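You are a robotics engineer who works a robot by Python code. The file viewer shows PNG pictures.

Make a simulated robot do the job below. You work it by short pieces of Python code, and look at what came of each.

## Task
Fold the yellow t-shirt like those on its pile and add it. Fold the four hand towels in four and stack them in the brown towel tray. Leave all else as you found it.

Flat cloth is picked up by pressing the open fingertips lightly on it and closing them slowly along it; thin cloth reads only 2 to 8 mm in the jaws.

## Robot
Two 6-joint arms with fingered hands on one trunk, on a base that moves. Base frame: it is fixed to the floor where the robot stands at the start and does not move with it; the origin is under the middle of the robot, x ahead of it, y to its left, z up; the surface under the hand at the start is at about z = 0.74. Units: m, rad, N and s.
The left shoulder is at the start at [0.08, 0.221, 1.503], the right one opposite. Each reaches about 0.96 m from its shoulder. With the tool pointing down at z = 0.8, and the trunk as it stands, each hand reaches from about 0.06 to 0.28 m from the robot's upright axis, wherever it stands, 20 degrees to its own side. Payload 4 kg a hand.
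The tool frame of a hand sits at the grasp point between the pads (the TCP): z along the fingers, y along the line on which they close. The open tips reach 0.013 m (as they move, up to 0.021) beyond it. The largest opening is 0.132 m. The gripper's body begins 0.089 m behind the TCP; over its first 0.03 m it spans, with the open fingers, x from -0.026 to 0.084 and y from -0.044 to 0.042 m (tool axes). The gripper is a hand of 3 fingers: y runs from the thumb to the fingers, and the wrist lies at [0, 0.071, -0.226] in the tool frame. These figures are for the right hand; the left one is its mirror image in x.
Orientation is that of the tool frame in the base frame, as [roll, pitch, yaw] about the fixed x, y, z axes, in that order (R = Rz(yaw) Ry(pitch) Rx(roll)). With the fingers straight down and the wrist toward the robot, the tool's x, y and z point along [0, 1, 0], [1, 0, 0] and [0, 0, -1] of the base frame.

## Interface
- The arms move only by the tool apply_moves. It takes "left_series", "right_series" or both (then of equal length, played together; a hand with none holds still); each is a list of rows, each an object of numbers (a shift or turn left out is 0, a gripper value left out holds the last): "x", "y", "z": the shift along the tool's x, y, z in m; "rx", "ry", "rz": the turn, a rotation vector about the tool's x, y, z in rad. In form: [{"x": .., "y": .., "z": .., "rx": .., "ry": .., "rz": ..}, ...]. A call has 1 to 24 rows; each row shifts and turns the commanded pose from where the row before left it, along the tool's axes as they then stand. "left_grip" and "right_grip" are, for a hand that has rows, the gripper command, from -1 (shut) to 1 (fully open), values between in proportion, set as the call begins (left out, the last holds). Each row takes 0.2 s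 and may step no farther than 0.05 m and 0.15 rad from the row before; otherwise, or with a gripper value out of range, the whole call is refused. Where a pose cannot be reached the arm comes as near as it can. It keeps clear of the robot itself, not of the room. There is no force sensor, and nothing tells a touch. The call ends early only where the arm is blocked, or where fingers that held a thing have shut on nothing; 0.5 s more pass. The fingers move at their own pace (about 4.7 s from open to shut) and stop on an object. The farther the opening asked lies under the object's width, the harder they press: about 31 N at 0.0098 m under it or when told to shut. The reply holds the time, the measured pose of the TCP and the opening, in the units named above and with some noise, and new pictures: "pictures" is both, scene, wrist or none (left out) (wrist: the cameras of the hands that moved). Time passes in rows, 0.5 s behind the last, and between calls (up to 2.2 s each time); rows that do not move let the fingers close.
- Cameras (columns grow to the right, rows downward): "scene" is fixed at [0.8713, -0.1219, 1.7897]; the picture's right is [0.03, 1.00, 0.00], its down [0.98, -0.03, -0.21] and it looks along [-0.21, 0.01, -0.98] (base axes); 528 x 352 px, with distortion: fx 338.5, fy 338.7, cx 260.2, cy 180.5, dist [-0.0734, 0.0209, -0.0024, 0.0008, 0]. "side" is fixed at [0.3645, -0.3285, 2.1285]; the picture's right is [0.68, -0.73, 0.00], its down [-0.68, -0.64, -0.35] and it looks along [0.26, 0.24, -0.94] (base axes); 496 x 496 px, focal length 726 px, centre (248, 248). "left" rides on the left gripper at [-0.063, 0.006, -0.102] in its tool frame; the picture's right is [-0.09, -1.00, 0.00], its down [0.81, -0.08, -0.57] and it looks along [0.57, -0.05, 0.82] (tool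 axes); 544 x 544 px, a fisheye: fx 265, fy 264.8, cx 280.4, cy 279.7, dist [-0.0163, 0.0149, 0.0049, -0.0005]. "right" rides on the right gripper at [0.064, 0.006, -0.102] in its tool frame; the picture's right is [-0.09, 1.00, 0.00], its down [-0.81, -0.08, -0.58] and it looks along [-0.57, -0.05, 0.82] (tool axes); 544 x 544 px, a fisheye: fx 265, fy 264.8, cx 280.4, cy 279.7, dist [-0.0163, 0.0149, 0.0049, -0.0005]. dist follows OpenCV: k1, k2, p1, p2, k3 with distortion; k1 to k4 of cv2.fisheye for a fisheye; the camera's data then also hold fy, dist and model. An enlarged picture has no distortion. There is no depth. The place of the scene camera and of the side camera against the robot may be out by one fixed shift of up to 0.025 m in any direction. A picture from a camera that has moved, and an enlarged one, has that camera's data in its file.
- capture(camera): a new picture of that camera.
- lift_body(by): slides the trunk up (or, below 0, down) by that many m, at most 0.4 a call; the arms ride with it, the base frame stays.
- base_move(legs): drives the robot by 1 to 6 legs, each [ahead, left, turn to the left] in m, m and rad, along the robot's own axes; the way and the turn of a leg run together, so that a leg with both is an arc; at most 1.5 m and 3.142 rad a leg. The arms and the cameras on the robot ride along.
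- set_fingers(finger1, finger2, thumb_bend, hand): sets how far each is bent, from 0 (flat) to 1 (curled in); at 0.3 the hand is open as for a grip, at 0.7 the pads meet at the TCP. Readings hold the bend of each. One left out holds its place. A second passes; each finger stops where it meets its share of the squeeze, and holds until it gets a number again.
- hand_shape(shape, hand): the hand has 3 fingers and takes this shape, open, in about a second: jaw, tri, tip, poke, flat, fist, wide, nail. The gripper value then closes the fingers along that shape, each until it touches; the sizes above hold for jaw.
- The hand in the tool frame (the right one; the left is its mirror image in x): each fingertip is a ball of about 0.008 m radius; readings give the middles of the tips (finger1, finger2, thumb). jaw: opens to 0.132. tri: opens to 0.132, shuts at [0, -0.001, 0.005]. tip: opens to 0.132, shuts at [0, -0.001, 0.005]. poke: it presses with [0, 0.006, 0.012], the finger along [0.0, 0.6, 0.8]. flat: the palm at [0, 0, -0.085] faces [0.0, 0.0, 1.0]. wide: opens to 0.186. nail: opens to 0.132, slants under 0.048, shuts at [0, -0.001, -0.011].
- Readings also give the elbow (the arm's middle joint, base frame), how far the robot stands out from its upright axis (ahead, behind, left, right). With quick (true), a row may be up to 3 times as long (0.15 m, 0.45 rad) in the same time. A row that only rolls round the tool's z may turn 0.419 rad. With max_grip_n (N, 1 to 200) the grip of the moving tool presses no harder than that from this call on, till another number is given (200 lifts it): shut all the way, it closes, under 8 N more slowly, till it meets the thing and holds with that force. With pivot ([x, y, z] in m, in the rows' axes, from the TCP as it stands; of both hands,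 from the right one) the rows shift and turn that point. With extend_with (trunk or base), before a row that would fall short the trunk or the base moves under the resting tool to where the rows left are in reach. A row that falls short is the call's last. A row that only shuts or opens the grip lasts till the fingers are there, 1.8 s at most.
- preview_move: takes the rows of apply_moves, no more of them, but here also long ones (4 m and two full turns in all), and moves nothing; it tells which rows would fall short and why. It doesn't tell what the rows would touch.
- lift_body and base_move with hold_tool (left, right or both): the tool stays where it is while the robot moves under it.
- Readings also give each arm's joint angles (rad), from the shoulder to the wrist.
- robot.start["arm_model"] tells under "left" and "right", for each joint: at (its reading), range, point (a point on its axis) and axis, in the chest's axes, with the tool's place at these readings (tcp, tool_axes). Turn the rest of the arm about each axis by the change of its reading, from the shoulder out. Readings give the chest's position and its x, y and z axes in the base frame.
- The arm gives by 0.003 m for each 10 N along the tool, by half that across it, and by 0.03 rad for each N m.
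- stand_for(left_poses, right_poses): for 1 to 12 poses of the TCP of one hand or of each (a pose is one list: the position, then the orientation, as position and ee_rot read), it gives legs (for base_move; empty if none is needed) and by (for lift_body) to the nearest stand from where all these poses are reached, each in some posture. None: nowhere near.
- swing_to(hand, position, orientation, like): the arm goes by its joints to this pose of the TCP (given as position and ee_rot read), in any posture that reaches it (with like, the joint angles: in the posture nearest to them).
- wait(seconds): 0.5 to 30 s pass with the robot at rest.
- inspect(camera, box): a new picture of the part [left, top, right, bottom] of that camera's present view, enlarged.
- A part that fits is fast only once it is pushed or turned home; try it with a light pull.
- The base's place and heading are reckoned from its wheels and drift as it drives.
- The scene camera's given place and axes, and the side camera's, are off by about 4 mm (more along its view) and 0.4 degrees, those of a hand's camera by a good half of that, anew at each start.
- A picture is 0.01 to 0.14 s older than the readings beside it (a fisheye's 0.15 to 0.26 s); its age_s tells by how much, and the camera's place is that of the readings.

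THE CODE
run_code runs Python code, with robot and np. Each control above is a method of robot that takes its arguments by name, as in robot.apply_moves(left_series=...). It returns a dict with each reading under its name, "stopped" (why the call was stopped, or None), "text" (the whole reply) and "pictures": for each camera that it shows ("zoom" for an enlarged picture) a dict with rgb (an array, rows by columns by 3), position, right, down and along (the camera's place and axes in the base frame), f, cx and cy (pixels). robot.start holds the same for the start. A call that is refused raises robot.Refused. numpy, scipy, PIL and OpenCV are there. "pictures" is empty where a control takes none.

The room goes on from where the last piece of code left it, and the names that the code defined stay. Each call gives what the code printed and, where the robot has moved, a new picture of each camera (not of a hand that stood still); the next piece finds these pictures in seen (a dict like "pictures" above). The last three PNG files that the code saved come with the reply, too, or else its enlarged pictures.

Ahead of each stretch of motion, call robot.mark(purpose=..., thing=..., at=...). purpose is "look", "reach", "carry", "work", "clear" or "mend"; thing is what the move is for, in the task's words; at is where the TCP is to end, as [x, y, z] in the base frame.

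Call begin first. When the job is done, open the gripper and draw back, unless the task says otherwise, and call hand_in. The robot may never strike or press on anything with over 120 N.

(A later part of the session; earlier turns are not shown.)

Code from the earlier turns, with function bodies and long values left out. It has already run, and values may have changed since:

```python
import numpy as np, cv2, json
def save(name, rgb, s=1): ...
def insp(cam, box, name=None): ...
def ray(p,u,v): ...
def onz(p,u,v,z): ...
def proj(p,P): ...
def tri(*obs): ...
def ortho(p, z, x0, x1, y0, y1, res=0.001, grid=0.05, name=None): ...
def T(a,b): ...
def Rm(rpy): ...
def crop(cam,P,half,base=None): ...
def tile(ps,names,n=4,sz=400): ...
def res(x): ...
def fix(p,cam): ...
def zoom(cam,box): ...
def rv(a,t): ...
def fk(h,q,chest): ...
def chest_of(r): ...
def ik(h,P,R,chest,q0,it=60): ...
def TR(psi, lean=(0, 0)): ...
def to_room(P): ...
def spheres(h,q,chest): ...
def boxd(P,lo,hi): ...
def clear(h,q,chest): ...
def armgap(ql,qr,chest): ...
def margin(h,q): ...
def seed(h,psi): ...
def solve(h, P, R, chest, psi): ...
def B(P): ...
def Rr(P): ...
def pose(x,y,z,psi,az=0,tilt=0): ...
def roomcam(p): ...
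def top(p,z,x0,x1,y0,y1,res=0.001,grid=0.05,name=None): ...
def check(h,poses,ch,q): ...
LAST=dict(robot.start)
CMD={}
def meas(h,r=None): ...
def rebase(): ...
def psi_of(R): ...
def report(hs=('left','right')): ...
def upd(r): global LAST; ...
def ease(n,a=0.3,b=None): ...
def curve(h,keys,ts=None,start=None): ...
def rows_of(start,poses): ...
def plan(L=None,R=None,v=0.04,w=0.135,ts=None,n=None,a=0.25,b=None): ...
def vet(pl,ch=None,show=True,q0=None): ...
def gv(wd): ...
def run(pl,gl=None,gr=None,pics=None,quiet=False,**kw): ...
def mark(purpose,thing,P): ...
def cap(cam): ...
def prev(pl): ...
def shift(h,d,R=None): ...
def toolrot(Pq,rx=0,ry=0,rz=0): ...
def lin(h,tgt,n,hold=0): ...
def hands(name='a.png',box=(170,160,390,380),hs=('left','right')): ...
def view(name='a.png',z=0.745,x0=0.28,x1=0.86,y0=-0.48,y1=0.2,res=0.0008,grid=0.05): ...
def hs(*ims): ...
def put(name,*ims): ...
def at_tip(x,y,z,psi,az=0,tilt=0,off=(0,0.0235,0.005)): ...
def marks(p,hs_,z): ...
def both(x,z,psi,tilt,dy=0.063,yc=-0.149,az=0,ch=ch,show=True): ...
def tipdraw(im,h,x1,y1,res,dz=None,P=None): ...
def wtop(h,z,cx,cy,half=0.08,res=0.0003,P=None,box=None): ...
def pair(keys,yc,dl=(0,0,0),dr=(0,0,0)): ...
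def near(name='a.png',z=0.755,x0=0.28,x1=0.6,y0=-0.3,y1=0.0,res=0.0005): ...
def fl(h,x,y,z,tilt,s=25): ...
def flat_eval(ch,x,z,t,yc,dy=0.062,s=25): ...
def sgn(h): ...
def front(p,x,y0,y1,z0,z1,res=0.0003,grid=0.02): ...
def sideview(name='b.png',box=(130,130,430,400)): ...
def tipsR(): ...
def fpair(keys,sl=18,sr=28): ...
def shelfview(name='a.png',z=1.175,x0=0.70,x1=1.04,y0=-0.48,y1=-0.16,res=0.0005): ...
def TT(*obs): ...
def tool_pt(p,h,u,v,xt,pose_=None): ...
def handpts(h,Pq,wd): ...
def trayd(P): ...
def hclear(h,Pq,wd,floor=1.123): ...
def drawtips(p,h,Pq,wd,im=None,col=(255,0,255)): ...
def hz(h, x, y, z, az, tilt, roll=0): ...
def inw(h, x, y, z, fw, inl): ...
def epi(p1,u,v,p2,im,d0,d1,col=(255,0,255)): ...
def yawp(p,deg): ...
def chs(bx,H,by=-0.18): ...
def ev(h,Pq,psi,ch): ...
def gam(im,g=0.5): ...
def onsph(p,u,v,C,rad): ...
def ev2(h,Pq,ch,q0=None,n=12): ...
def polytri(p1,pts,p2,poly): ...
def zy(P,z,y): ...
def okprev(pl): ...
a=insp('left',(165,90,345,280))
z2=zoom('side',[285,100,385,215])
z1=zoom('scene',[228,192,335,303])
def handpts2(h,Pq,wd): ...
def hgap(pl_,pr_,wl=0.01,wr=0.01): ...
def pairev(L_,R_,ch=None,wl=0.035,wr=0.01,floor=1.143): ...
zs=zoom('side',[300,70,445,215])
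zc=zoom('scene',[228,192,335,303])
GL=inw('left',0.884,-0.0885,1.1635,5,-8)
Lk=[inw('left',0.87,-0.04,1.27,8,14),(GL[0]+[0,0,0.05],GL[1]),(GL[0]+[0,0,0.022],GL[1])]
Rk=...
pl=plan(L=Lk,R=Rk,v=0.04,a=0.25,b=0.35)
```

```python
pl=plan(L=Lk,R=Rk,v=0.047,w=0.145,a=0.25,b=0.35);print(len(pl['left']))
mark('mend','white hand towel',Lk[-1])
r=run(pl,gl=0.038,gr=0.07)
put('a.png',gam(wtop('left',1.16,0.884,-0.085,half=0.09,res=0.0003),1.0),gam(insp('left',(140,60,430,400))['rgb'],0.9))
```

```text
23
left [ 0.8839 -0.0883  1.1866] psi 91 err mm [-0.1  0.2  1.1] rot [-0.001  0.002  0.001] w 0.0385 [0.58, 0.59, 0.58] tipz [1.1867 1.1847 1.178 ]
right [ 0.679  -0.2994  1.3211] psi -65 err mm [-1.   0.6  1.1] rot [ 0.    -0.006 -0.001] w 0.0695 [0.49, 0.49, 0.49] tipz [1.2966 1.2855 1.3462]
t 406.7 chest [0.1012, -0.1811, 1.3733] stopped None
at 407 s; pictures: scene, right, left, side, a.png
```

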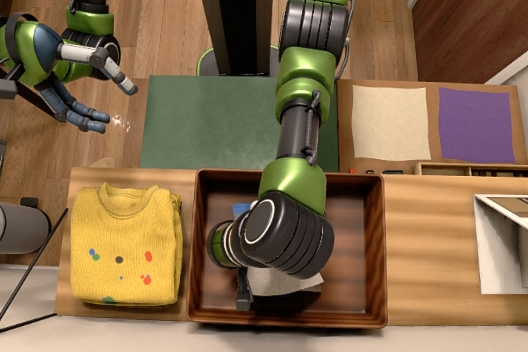

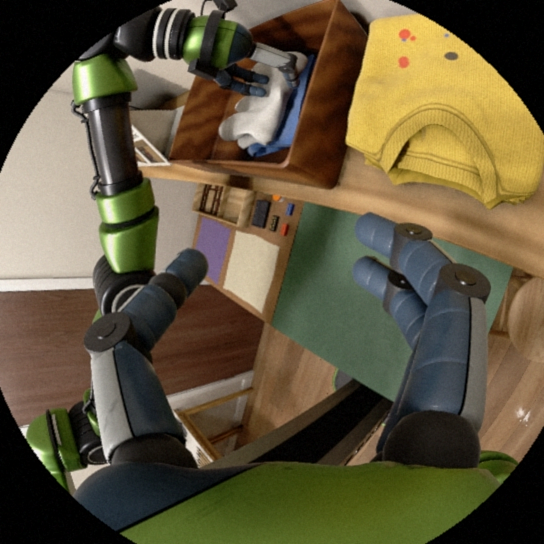

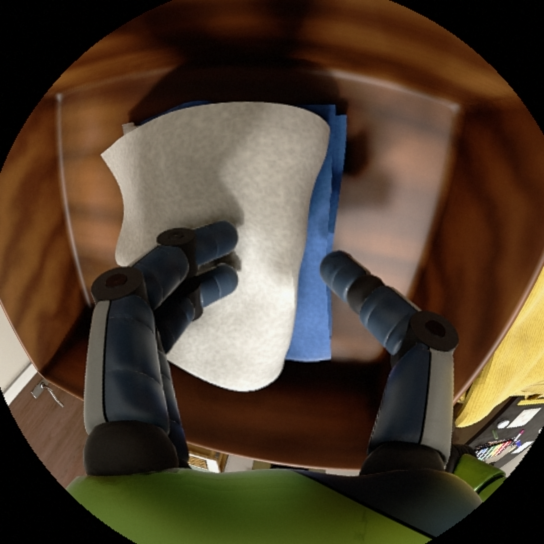

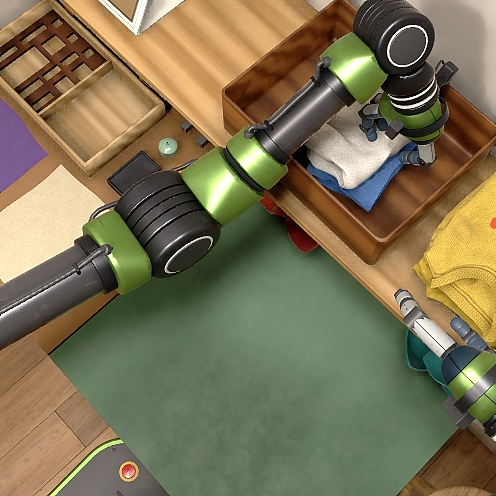

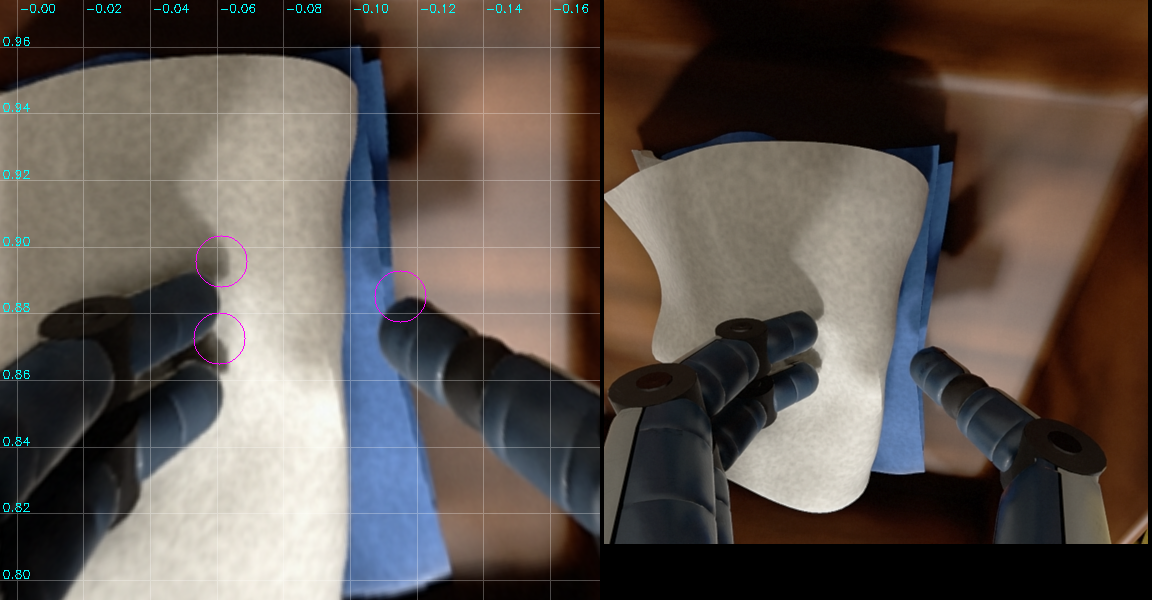

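```python
a=insp('left',(290,85,370,165));b=insp('left',(270,310,350,390));c=insp('right',(215,35,335,165))
put('a.png',gam(a['rgb'],0.7),gam(b['rgb'],0.7),gam(c['rgb'],0.8))
pLw=cap('left')
print('blue upper far',TT((pLw,333.5,105),(zs,430,199)),'lower far',TT((pLw,346,116),(zs,447,229)),'near',TT((pLw,331,359),(zs,234,484)))
```

```text
blue upper far (array([ 0.9606, -0.1014,  1.1513]), array([0.0015, 0.0015])) lower far (array([ 0.9586, -0.1119,  1.1415]), array([0.0015, 0.0015])) near (array([ 0.7961, -0.1331,  1.154 ]), array([0.0008, 0.0008]))
at 407 s; pictures: a.png
```

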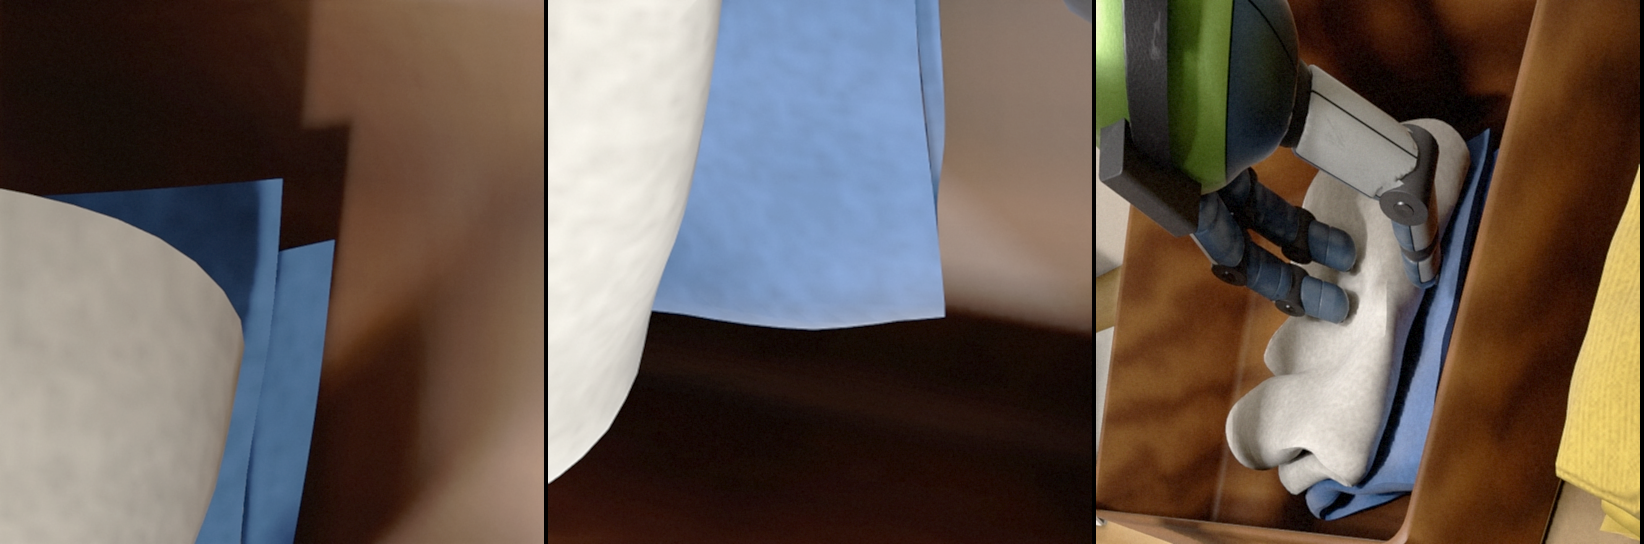

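```python
GL=inw('left',0.884,-0.086,1.1695,5,-8)
mark('reach','white hand towel',GL)
r=run({'left':lin('left',GL,3)})
put('a.png',gam(insp('left',(170,150,410,390))['rgb'],0.8),gam(insp('right',(215,35,335,165))['rgb'],0.8))
```

```text
left [ 0.8842 -0.0854  1.1705] psi 91 err mm [0.2 0.6 1. ] rot [0.001 0.002 0.003] w 0.0384 [0.59, 0.58, 0.58] tipz [1.1707 1.1687 1.1618]
t 408.6 chest [0.101, -0.1811, 1.3733] stopped None
at 409 s; pictures: scene, left, side, a.png
```

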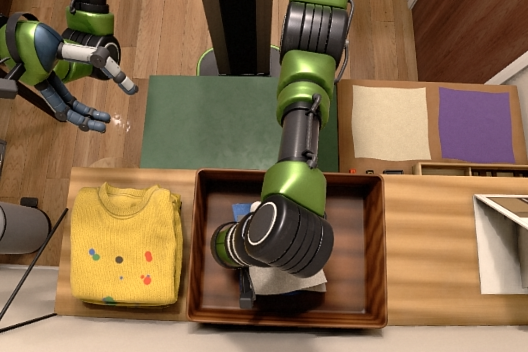

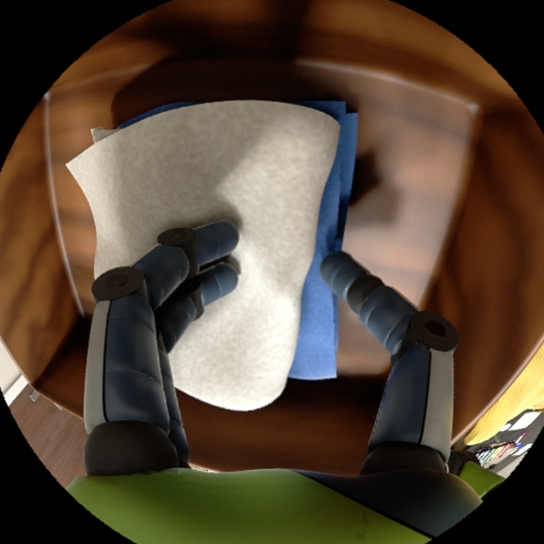

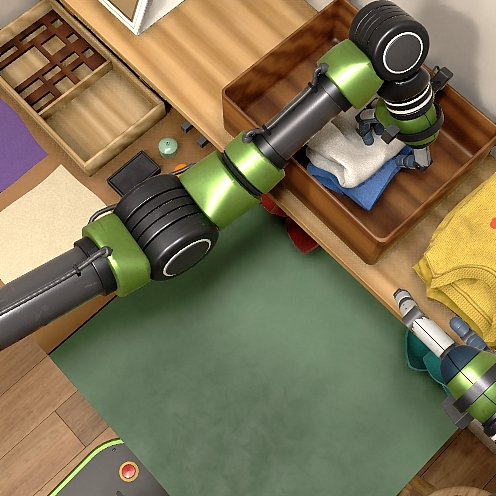

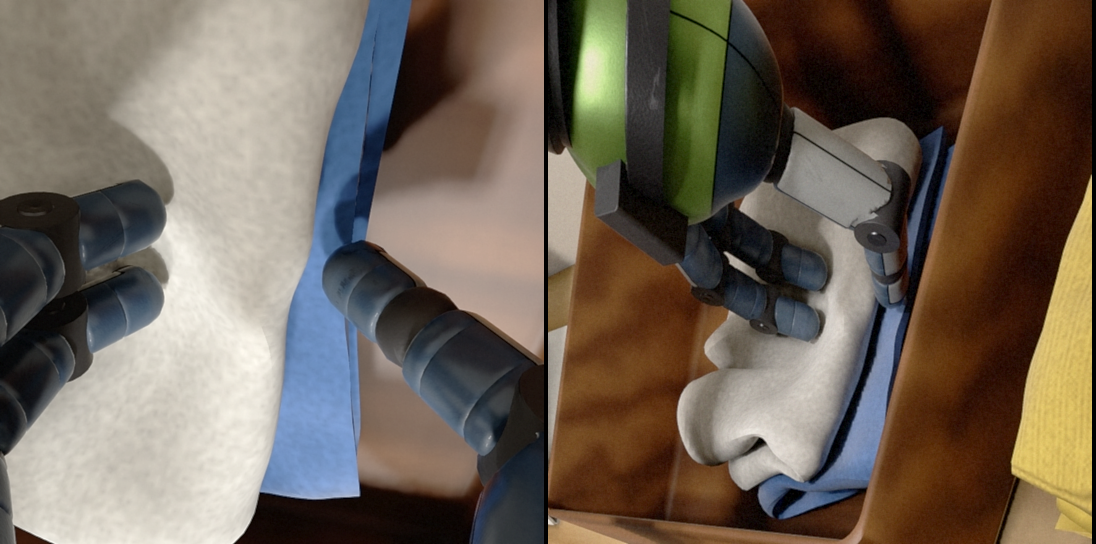

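```python
G1=inw('left',0.884,-0.086,1.1675,5,-8);G2=inw('left',0.884,-0.073,1.1665,5,-8)
mark('work','white hand towel',G2)
rows=[G1]+curve('left',[G2],start=G1)(np.arange(1,6)/5)+[G2]*2
r=run({'left':rows},gl=0.0)
put('a.png',gam(insp('left',(170,150,410,390))['rgb'],0.8),gam(insp('right',(215,35,335,165))['rgb'],0.8))
```

```text
left [ 0.8836 -0.072   1.1686] psi 91 err mm [-0.4  1.   2.1] rot [0.001 0.002 0.003] w 0.0003 [0.7, 0.69, 0.68] tipz [1.1626 1.1631 1.1615]
t 411.5 chest [0.1006, -0.1808, 1.3733] stopped None
at 412 s; pictures: scene, left, side, a.png
```

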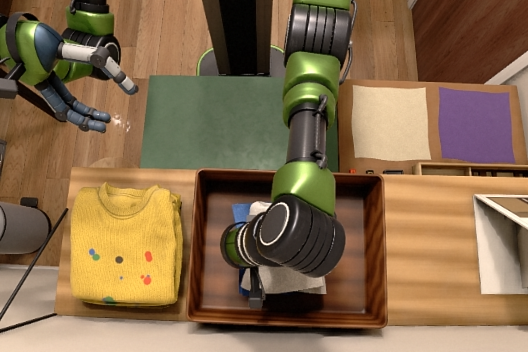

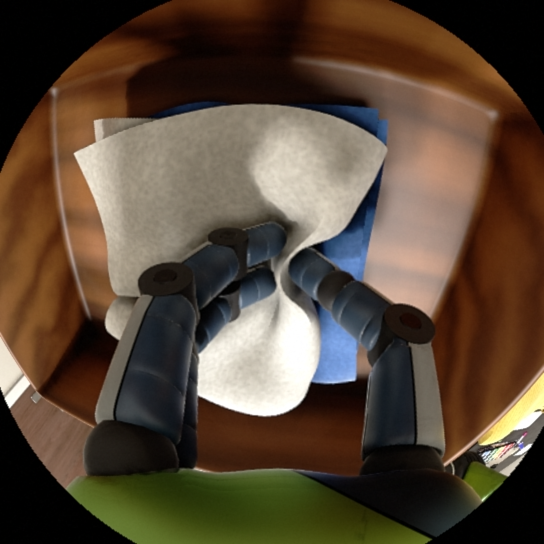

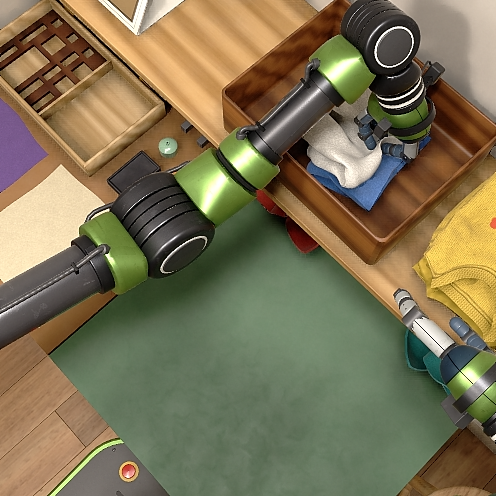

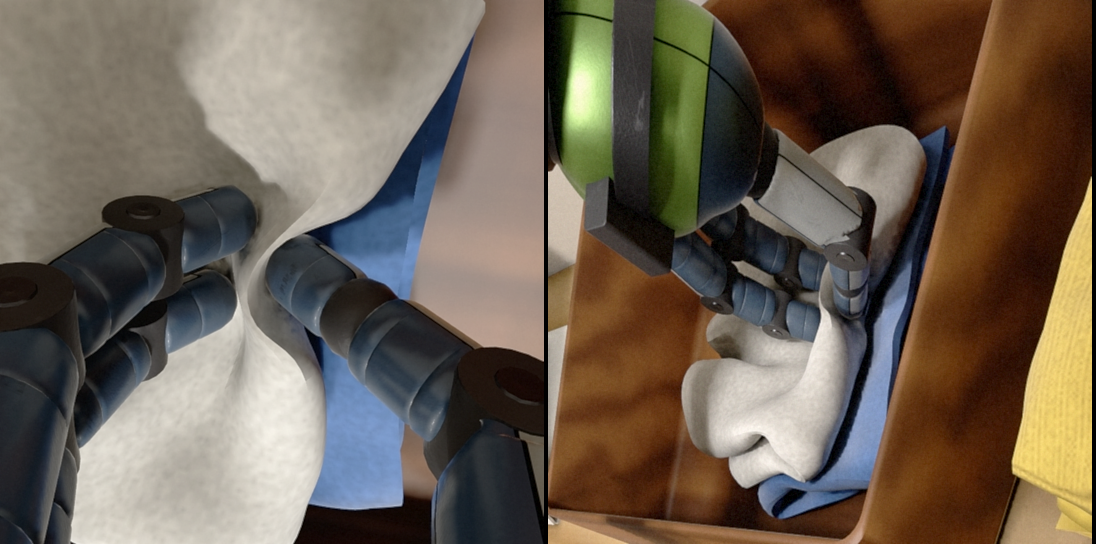

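```python
Lk=[inw('left',0.882,-0.06,1.215,6,2),inw('left',0.875,-0.03,1.29,8,25),inw('left',0.865,-0.025,1.36,10,45)]
pl=plan(L=Lk,v=0.022,a=0.3,b=0.3)
q=vet(pl)
if okprev(pl):
    mark('mend','white hand towel',Lk[-1])
    r=run(pl)
    put('a.png',gam(insp('right',(150,0,350,190))['rgb'],1.0),gam(zoom('side',[290,0,480,200])['rgb'],1.3),gam(zoom('scene',[190,170,390,330])['rgb'],1.3))
```

```text
left N 14 maxerr 0.000@12 margin 0.15@5 clear 0.048 wall @0 q [ 0.15  1.34  0.78  1.59 -1.77  1.93]
armgap 0.246@0
left [ 0.8648 -0.0246  1.3602] psi 80 err mm [-0.2  0.4  0.2] rot [-0.003  0.001 -0.   ] w 0.0012 [0.72, 0.72, 0.68] tipz [1.3556 1.3524 1.3658]
t 415.4 chest [0.1012, -0.1803, 1.3733] stopped None
at 416 s; pictures: scene, left, side, a.png
```

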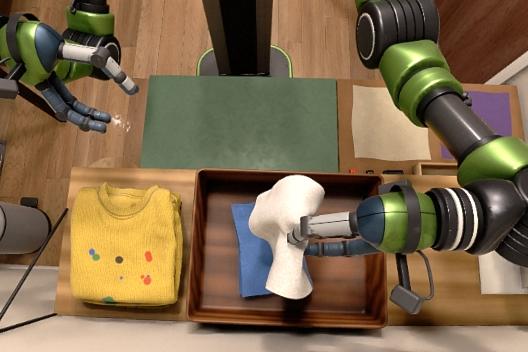

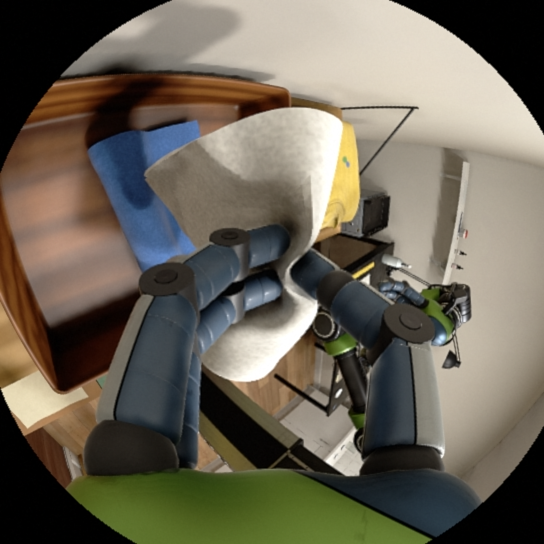

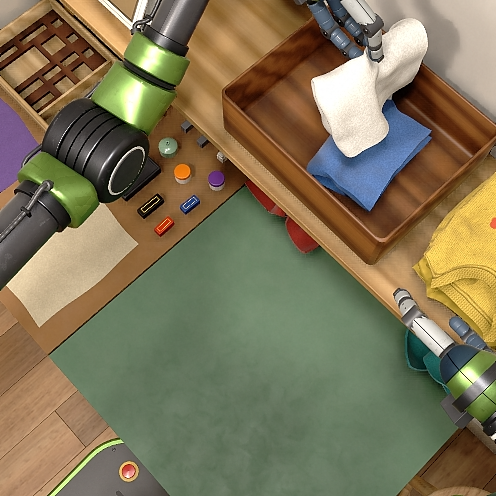

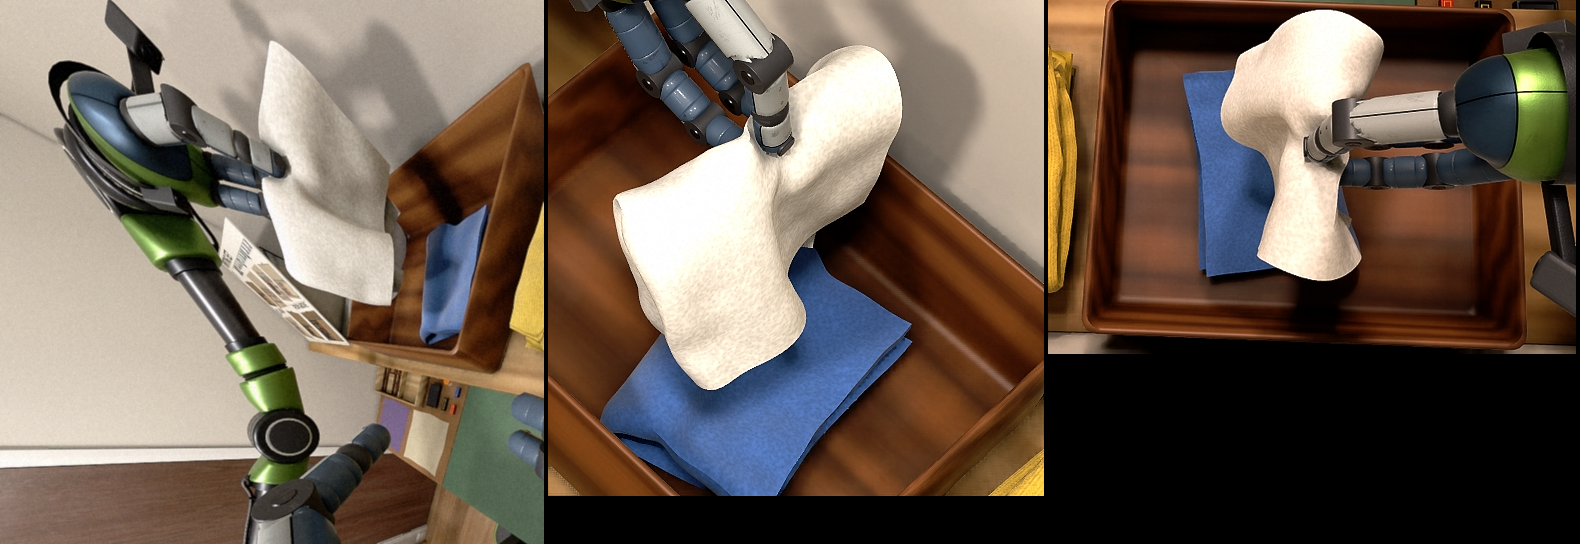

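```python
a=insp('right',(235,20,335,130));b=insp('left',(130,95,360,385));c=zoom('side',[305,15,435,165]);d=zoom('scene',[240,170,340,305])
put('a.png',gam(a['rgb'],1.0),gam(b['rgb'],0.9));put('b.png',gam(c['rgb'],1.8),gam(d['rgb'],1.8))
```

```text
at 417 s; pictures: a.png, b.png
```

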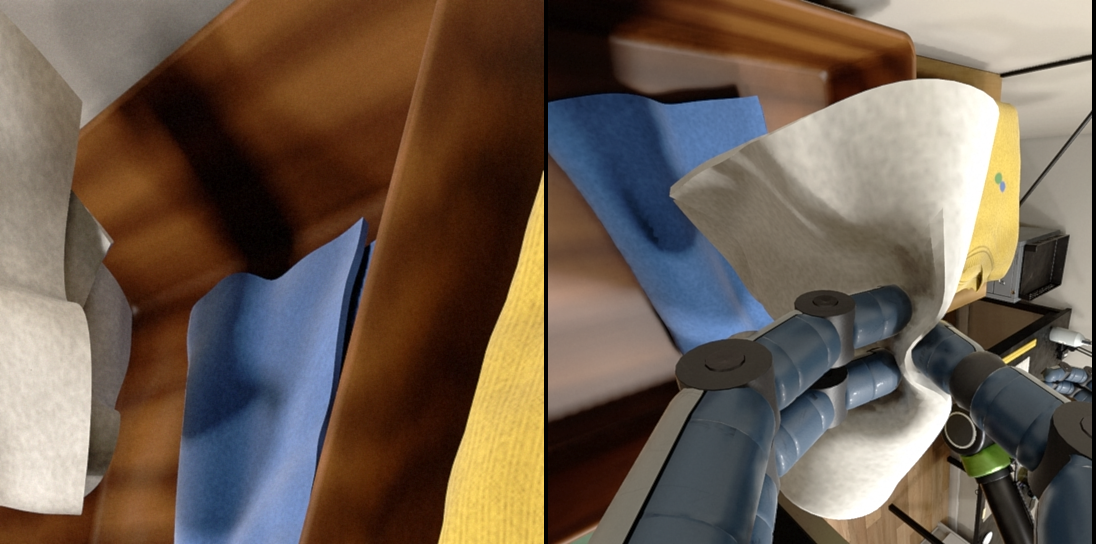

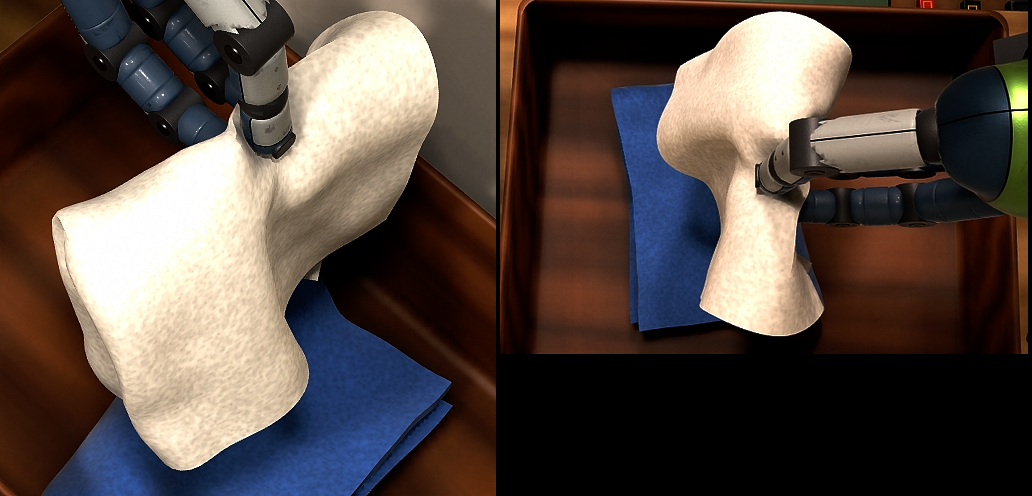

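```python
Lk=[inw('left',0.82,-0.035,1.405,14,52),inw('left',0.72,-0.055,1.40,22,54),inw('left',0.645,-0.085,1.33,26,52)]
pl=plan(L=Lk,v=0.025,a=0.3,b=0.4)
q=vet(pl)
if okprev(pl):
    mark('mend','white hand towel',Lk[-1])
    r=run(pl)
    put('a.png',gam(insp('right',(0,60,260,400))['rgb'],0.9),gam(zoom('side',[190,170,390,370])['rgb'],1.3),gam(zoom('scene',[200,60,360,200])['rgb'],0.9))
```

```text
left N 19 maxerr 0.000@15 margin 0.24@0 clear 0.072 wall @0 q [ 0.14  0.69  2.03  1.77 -1.63  2.27]
armgap 0.234@18
left [ 0.6441 -0.086   1.3302] psi 61 err mm [-0.9 -1.   0.2] rot [-0.004  0.001 -0.001] w 0.0012 [0.72, 0.72, 0.68] tipz [1.3296 1.3195 1.3363]
t 421.9 chest [0.1003, -0.1804, 1.3733] stopped None
at 422 s; pictures: scene, left, side, a.png
```

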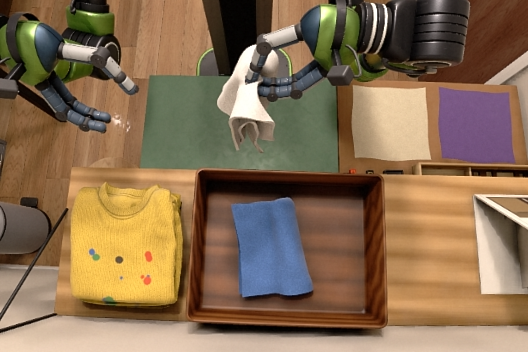

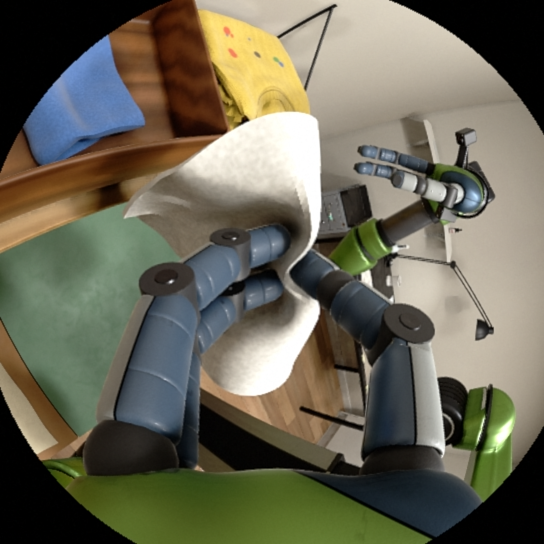

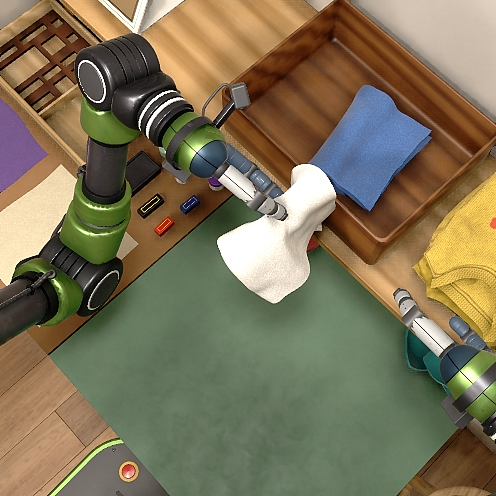

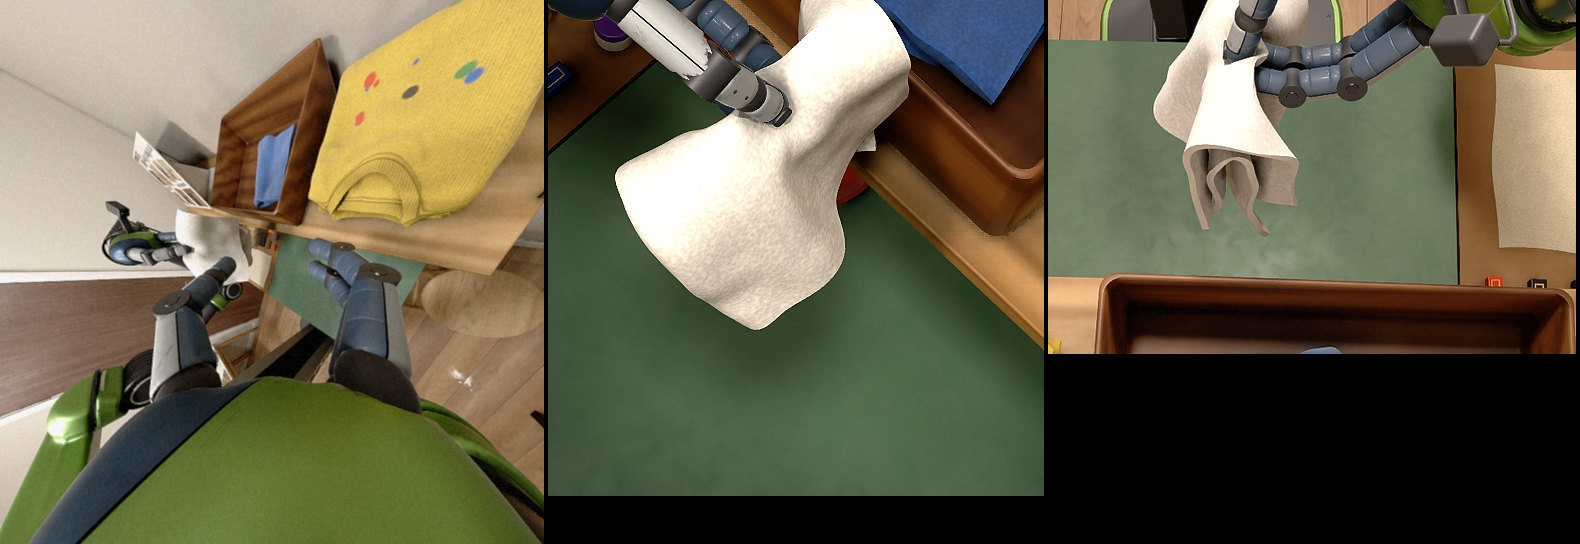

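```python
report()
z1=zoom('scene',[205,60,305,165]);pR=insp('right',(70,140,190,270));z2=zoom('side',[210,155,350,310])
put('a.png',gam(z1['rgb'],0.8),gam(pR['rgb'],0.9),gam(z2['rgb'],1.6))
pRw=cap('right');put('b.png',pRw['rgb'])
```

```text
left [ 0.6441 -0.086   1.3302] psi 61 err mm [-0.9 -1.   0.2] rot [-0.004  0.001 -0.001] w 0.0012 [0.72, 0.72, 0.68] tipz [1.3296 1.3195 1.3363]
right [ 0.6787 -0.2984  1.3213] psi -65 err mm [-1.3  1.6  1.3] rot [ 0.    -0.006 -0.003] w 0.0695 [0.49, 0.49, 0.49] tipz [1.2968 1.2857 1.3464]
t 421.9 chest [0.1003, -0.1804, 1.3733] stopped None
at 422 s; pictures: a.png, b.png
```

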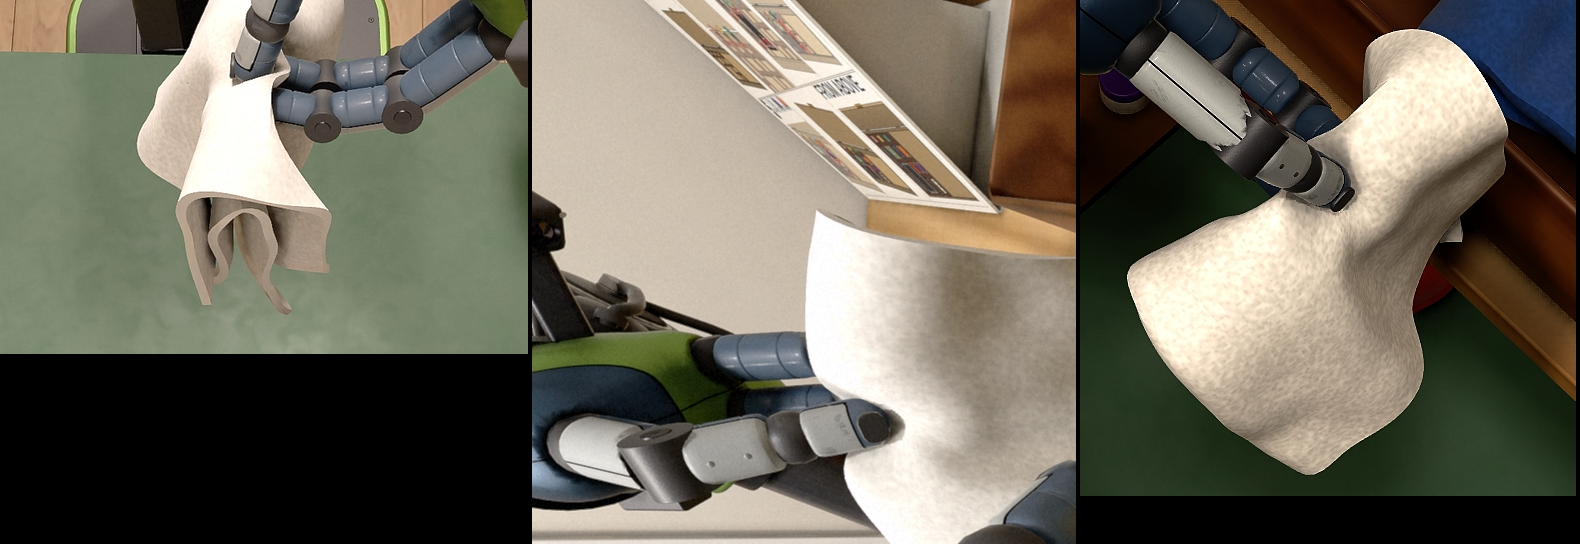

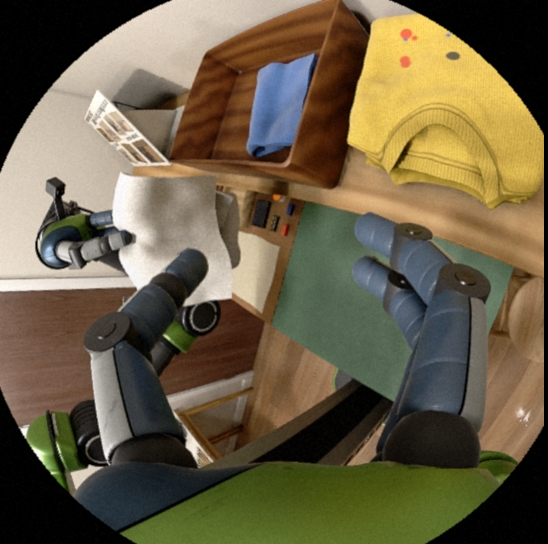

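```python
shelfview('b.png',1.15,0.72,1.02,-0.22,0.16)
print('outer thumb far',TT((z1,207,303),(pRw,216,177)))
print('outer finger far',TT((z1,328,272),(cap('left'),124,217)))
print('inner finger far',TT((z1,287,313),(pRw,237,197)),TT((z1,287,313),(z2,380,241)))
print('near thumb corner',TT((z2,230,473),(pRw,231,299)))
```

```text
outer thumb far (array([ 0.724 , -0.1202,  1.2548]), array([0.0007, 0.0007]))
outer finger far (array([ 0.6956, -0.0614,  1.2191]), array([0.0002, 0.0002]))
inner finger far (array([ 0.7086, -0.0816,  1.1904]), array([0.001, 0.001])) (array([ 0.7125, -0.0973,  1.1813]), array([0.0164, 0.0164]))
near thumb corner (array([ 0.5891, -0.1493,  1.2177]), array([0.0002, 0.0002]))
at 422 s; pictures: b.png
```

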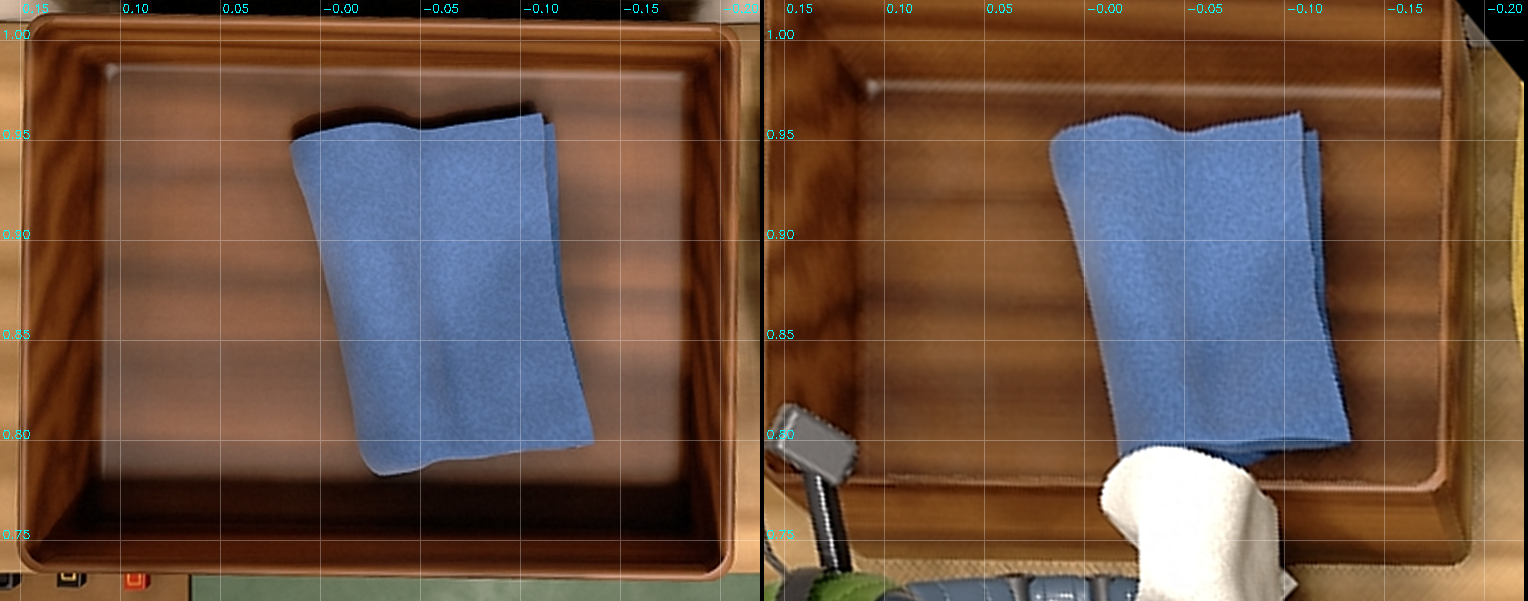

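```python
Lk=[inw('left',0.71,-0.08,1.395,20,53),yawp(inw('left',0.82,-0.09,1.39,10,50),4),yawp(inw('left',0.882,-0.095,1.322,5,48),8)]
Rk=[inw('right',0.70,-0.29,1.335,27,42),inw('right',0.73,-0.27,1.345,25,38),inw('right',0.765,-0.235,1.345,22,32)]
pl=plan(L=Lk,R=Rk,v=0.025,a=0.3,b=0.4)
q=vet(pl)
if okprev(pl):
    mark('carry','white hand towel',Lk[-1])
    r=run(pl)
    z1=zoom('scene',[180,160,340,320]);z2=zoom('side',[320,20,496,220]);pR=insp('right',(60,40,340,340))
    put('a.png',gam(z1['rgb'],1.4),gam(z2['rgb'],1.4),gam(pR['rgb'],1.0))
```

```text
left N 20 maxerr 0.000@17 margin 0.38@0 clear 0.059 wall @19 q [ 0.05  1.2   0.93  1.52 -1.55  2.04]
right N 20 maxerr 0.000@7 margin 0.21@19 clear 0.132 shelf @11 q [ 0.1   0.98  1.72  1.38 -1.8   2.29]
armgap 0.187@19
left [ 0.8822 -0.0946  1.3224] psi 92 err mm [0.2 0.4 0.4] rot [-0.002 -0.005  0.003] w 0.0009 [0.72, 0.71, 0.68] tipz [1.3183 1.3156 1.3287]
right [ 0.7634 -0.233   1.3461] psi -76 err mm [-1.6  2.   1.1] rot [-0.003 -0.006  0.004] w 0.0695 [0.49, 0.49, 0.49] tipz [1.3255 1.3166 1.3645]
t 427.3 chest [0.1016, -0.1801, 1.3733] stopped None
at 427 s; pictures: scene, right, left, side, a.png
```

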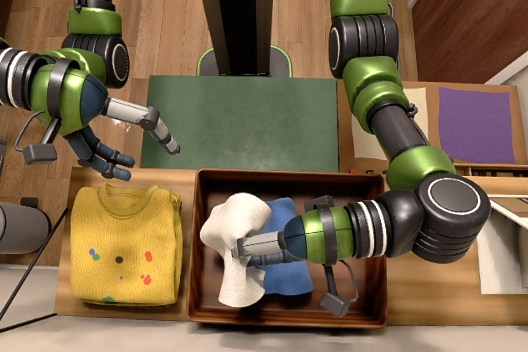

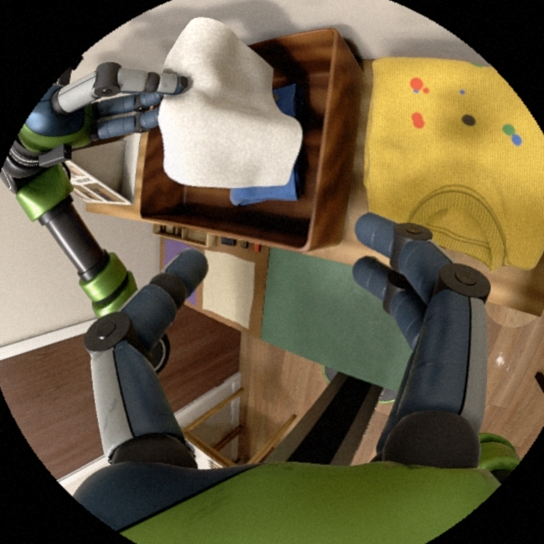

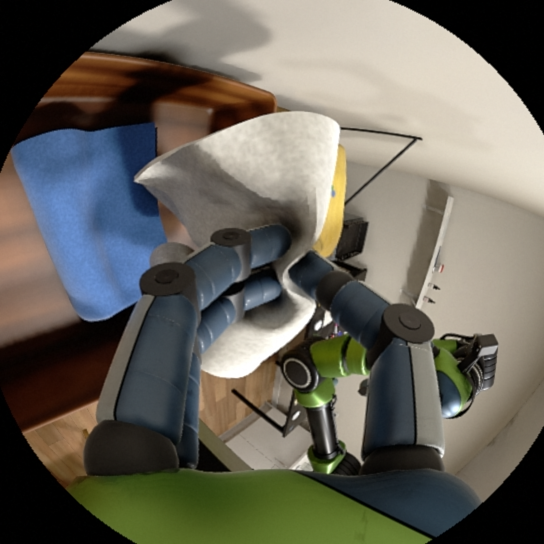

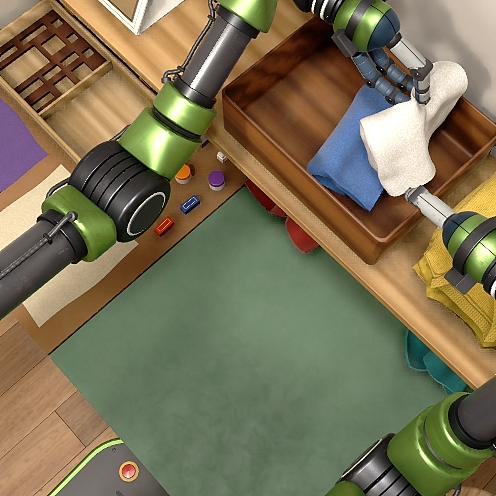

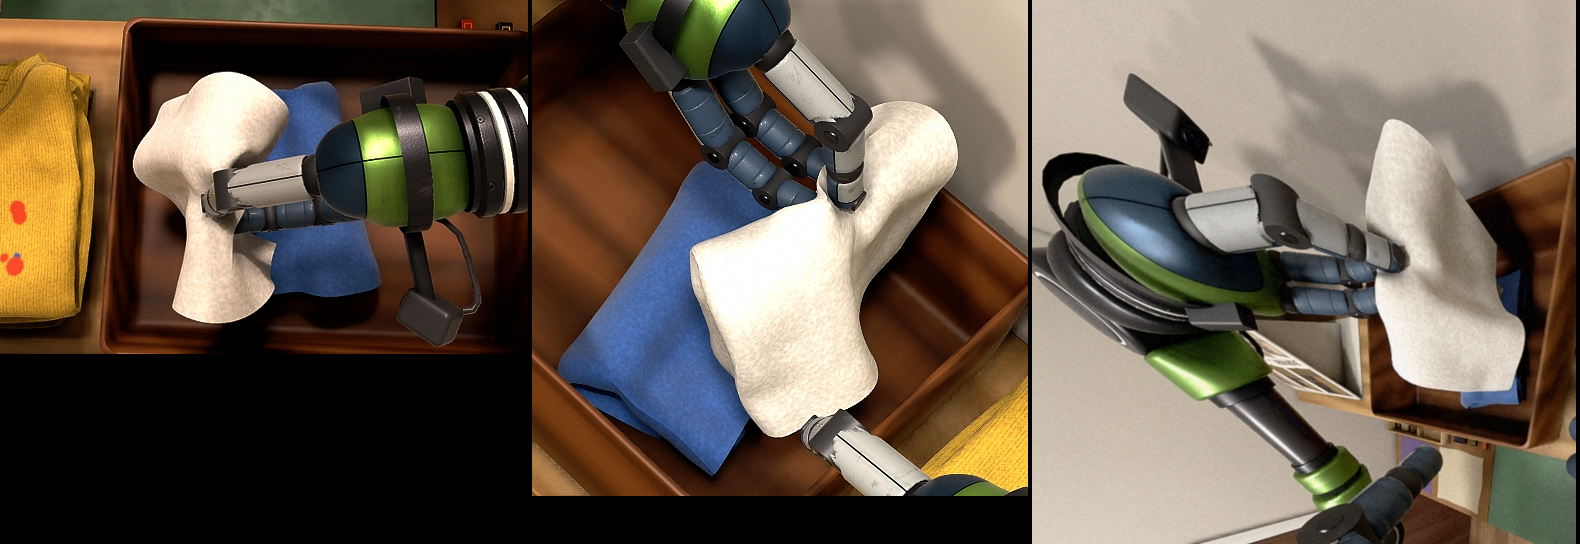

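```python
E=polytri(z2,[(245,436),(222,415),(203,375),(187,340),(172,305),(162,275),(161,252)],z1,[(140,135),(160,106),(190,86),(203,76),(225,71),(250,76),(275,92),(288,112),(283,135),(265,155)])
print(np.round(np.cumsum(np.r_[0,np.linalg.norm(np.diff(E,axis=0),axis=1)]),3))
E2=polytri(pR,[(475,391),(440,390),(400,385),(375,378),(362,362),(358,340)],z2,[(250,437),(222,415),(203,375),(187,340),(172,305),(162,275),(161,252),(180,238),(220,222)])
print(np.round(np.cumsum(np.r_[0,np.linalg.norm(np.diff(E2,axis=0),axis=1)]),3))
```

```text
(245, 436) [ 0.8112 -0.155   1.2188] 0.0 [169. 100.]
(222, 415) [ 0.8042 -0.1407  1.2339] 0.0001 [186.  88.]
(203, 375) [ 0.7992 -0.1246  1.2653] 0.0001 [205.  76.]
(187, 340) [ 0.7989 -0.1095  1.2841] 0.0001 [225.  71.]
(172, 305) [ 0.8035 -0.0926  1.2932] 0.0001 [250.  76.]
(162, 275) [ 0.8128 -0.0771  1.2928] 0.0 [273.  91.]
(161, 252) [ 0.8257 -0.0662  1.2868] 0.0006 [288. 112.]
[0.    0.022 0.058 0.082 0.101 0.119 0.137]
(475, 391) [ 0.8086 -0.1571  1.2271] 0.0 [248. 435.]
(440, 390) [ 0.805  -0.1257  1.2489] 0.0001 [207. 383.]
(400, 385) [ 0.8042 -0.1001  1.2817] 0.0001 [180. 324.]
(375, 378) [ 0.8073 -0.0831  1.2983] 0.0 [165. 284.]
(362, 362) [ 0.8206 -0.0712  1.3041] 0.0 [167. 247.]
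(358, 340) [ 0.8372 -0.079   1.3126] 0.0 [203. 229.]
[0.    0.038 0.08  0.104 0.123 0.143]
at 427 s; pictures: none, as the robot has not moved
```

```python
GR=yawp(inw('right',0.820,-0.091,1.286,31,-6),-6)
pre=(GR[0]-GR[1][:,2]*0.058,GR[1])
Rk=[yawp(inw('right',0.778,-0.16,1.355,28,12),-3),pre,GR]
pl=plan(R=Rk,v=0.016,a=0.25,b=0.35)
q=vet(pl);print(okprev(pl))
print([hgap(CMD['left'],p,0.004,0.07) for p in pl['right']])
print([hclear('right',p,0.07)['tray'] for p in pl['right']])
put('a.png',drawtips(z1,'right',GR,0.07),drawtips(z2,'right',GR,0.07),drawtips(pR,'right',GR,0.07))
```

```text
right N 25 maxerr 0.000@19 margin 0.07@12 clear 0.094 trayF @24 q [-0.44  1.05  1.5   0.23 -1.79  2.14]
armgap 0.019@24
True
[0.137, 0.135, 0.132, 0.127, 0.122, 0.115, 0.107, 0.1, 0.093, 0.087, 0.082, 0.076, 0.062, 0.051, 0.042, 0.037, 0.034, 0.033, 0.033, 0.031, 0.029, 0.025, 0.023, 0.022, 0.022]
[0.1126, 0.1123, 0.1117, 0.1109, 0.1098, 0.1086, 0.1072, 0.1062, 0.1055, 0.1054, 0.1059, 0.1065, 0.1072, 0.1075, 0.1058, 0.1036, 0.101, 0.0969, 0.09, 0.0832, 0.0777, 0.074, 0.0703, 0.0671, 0.066]
at 427 s; pictures: scene, side, a.png
```

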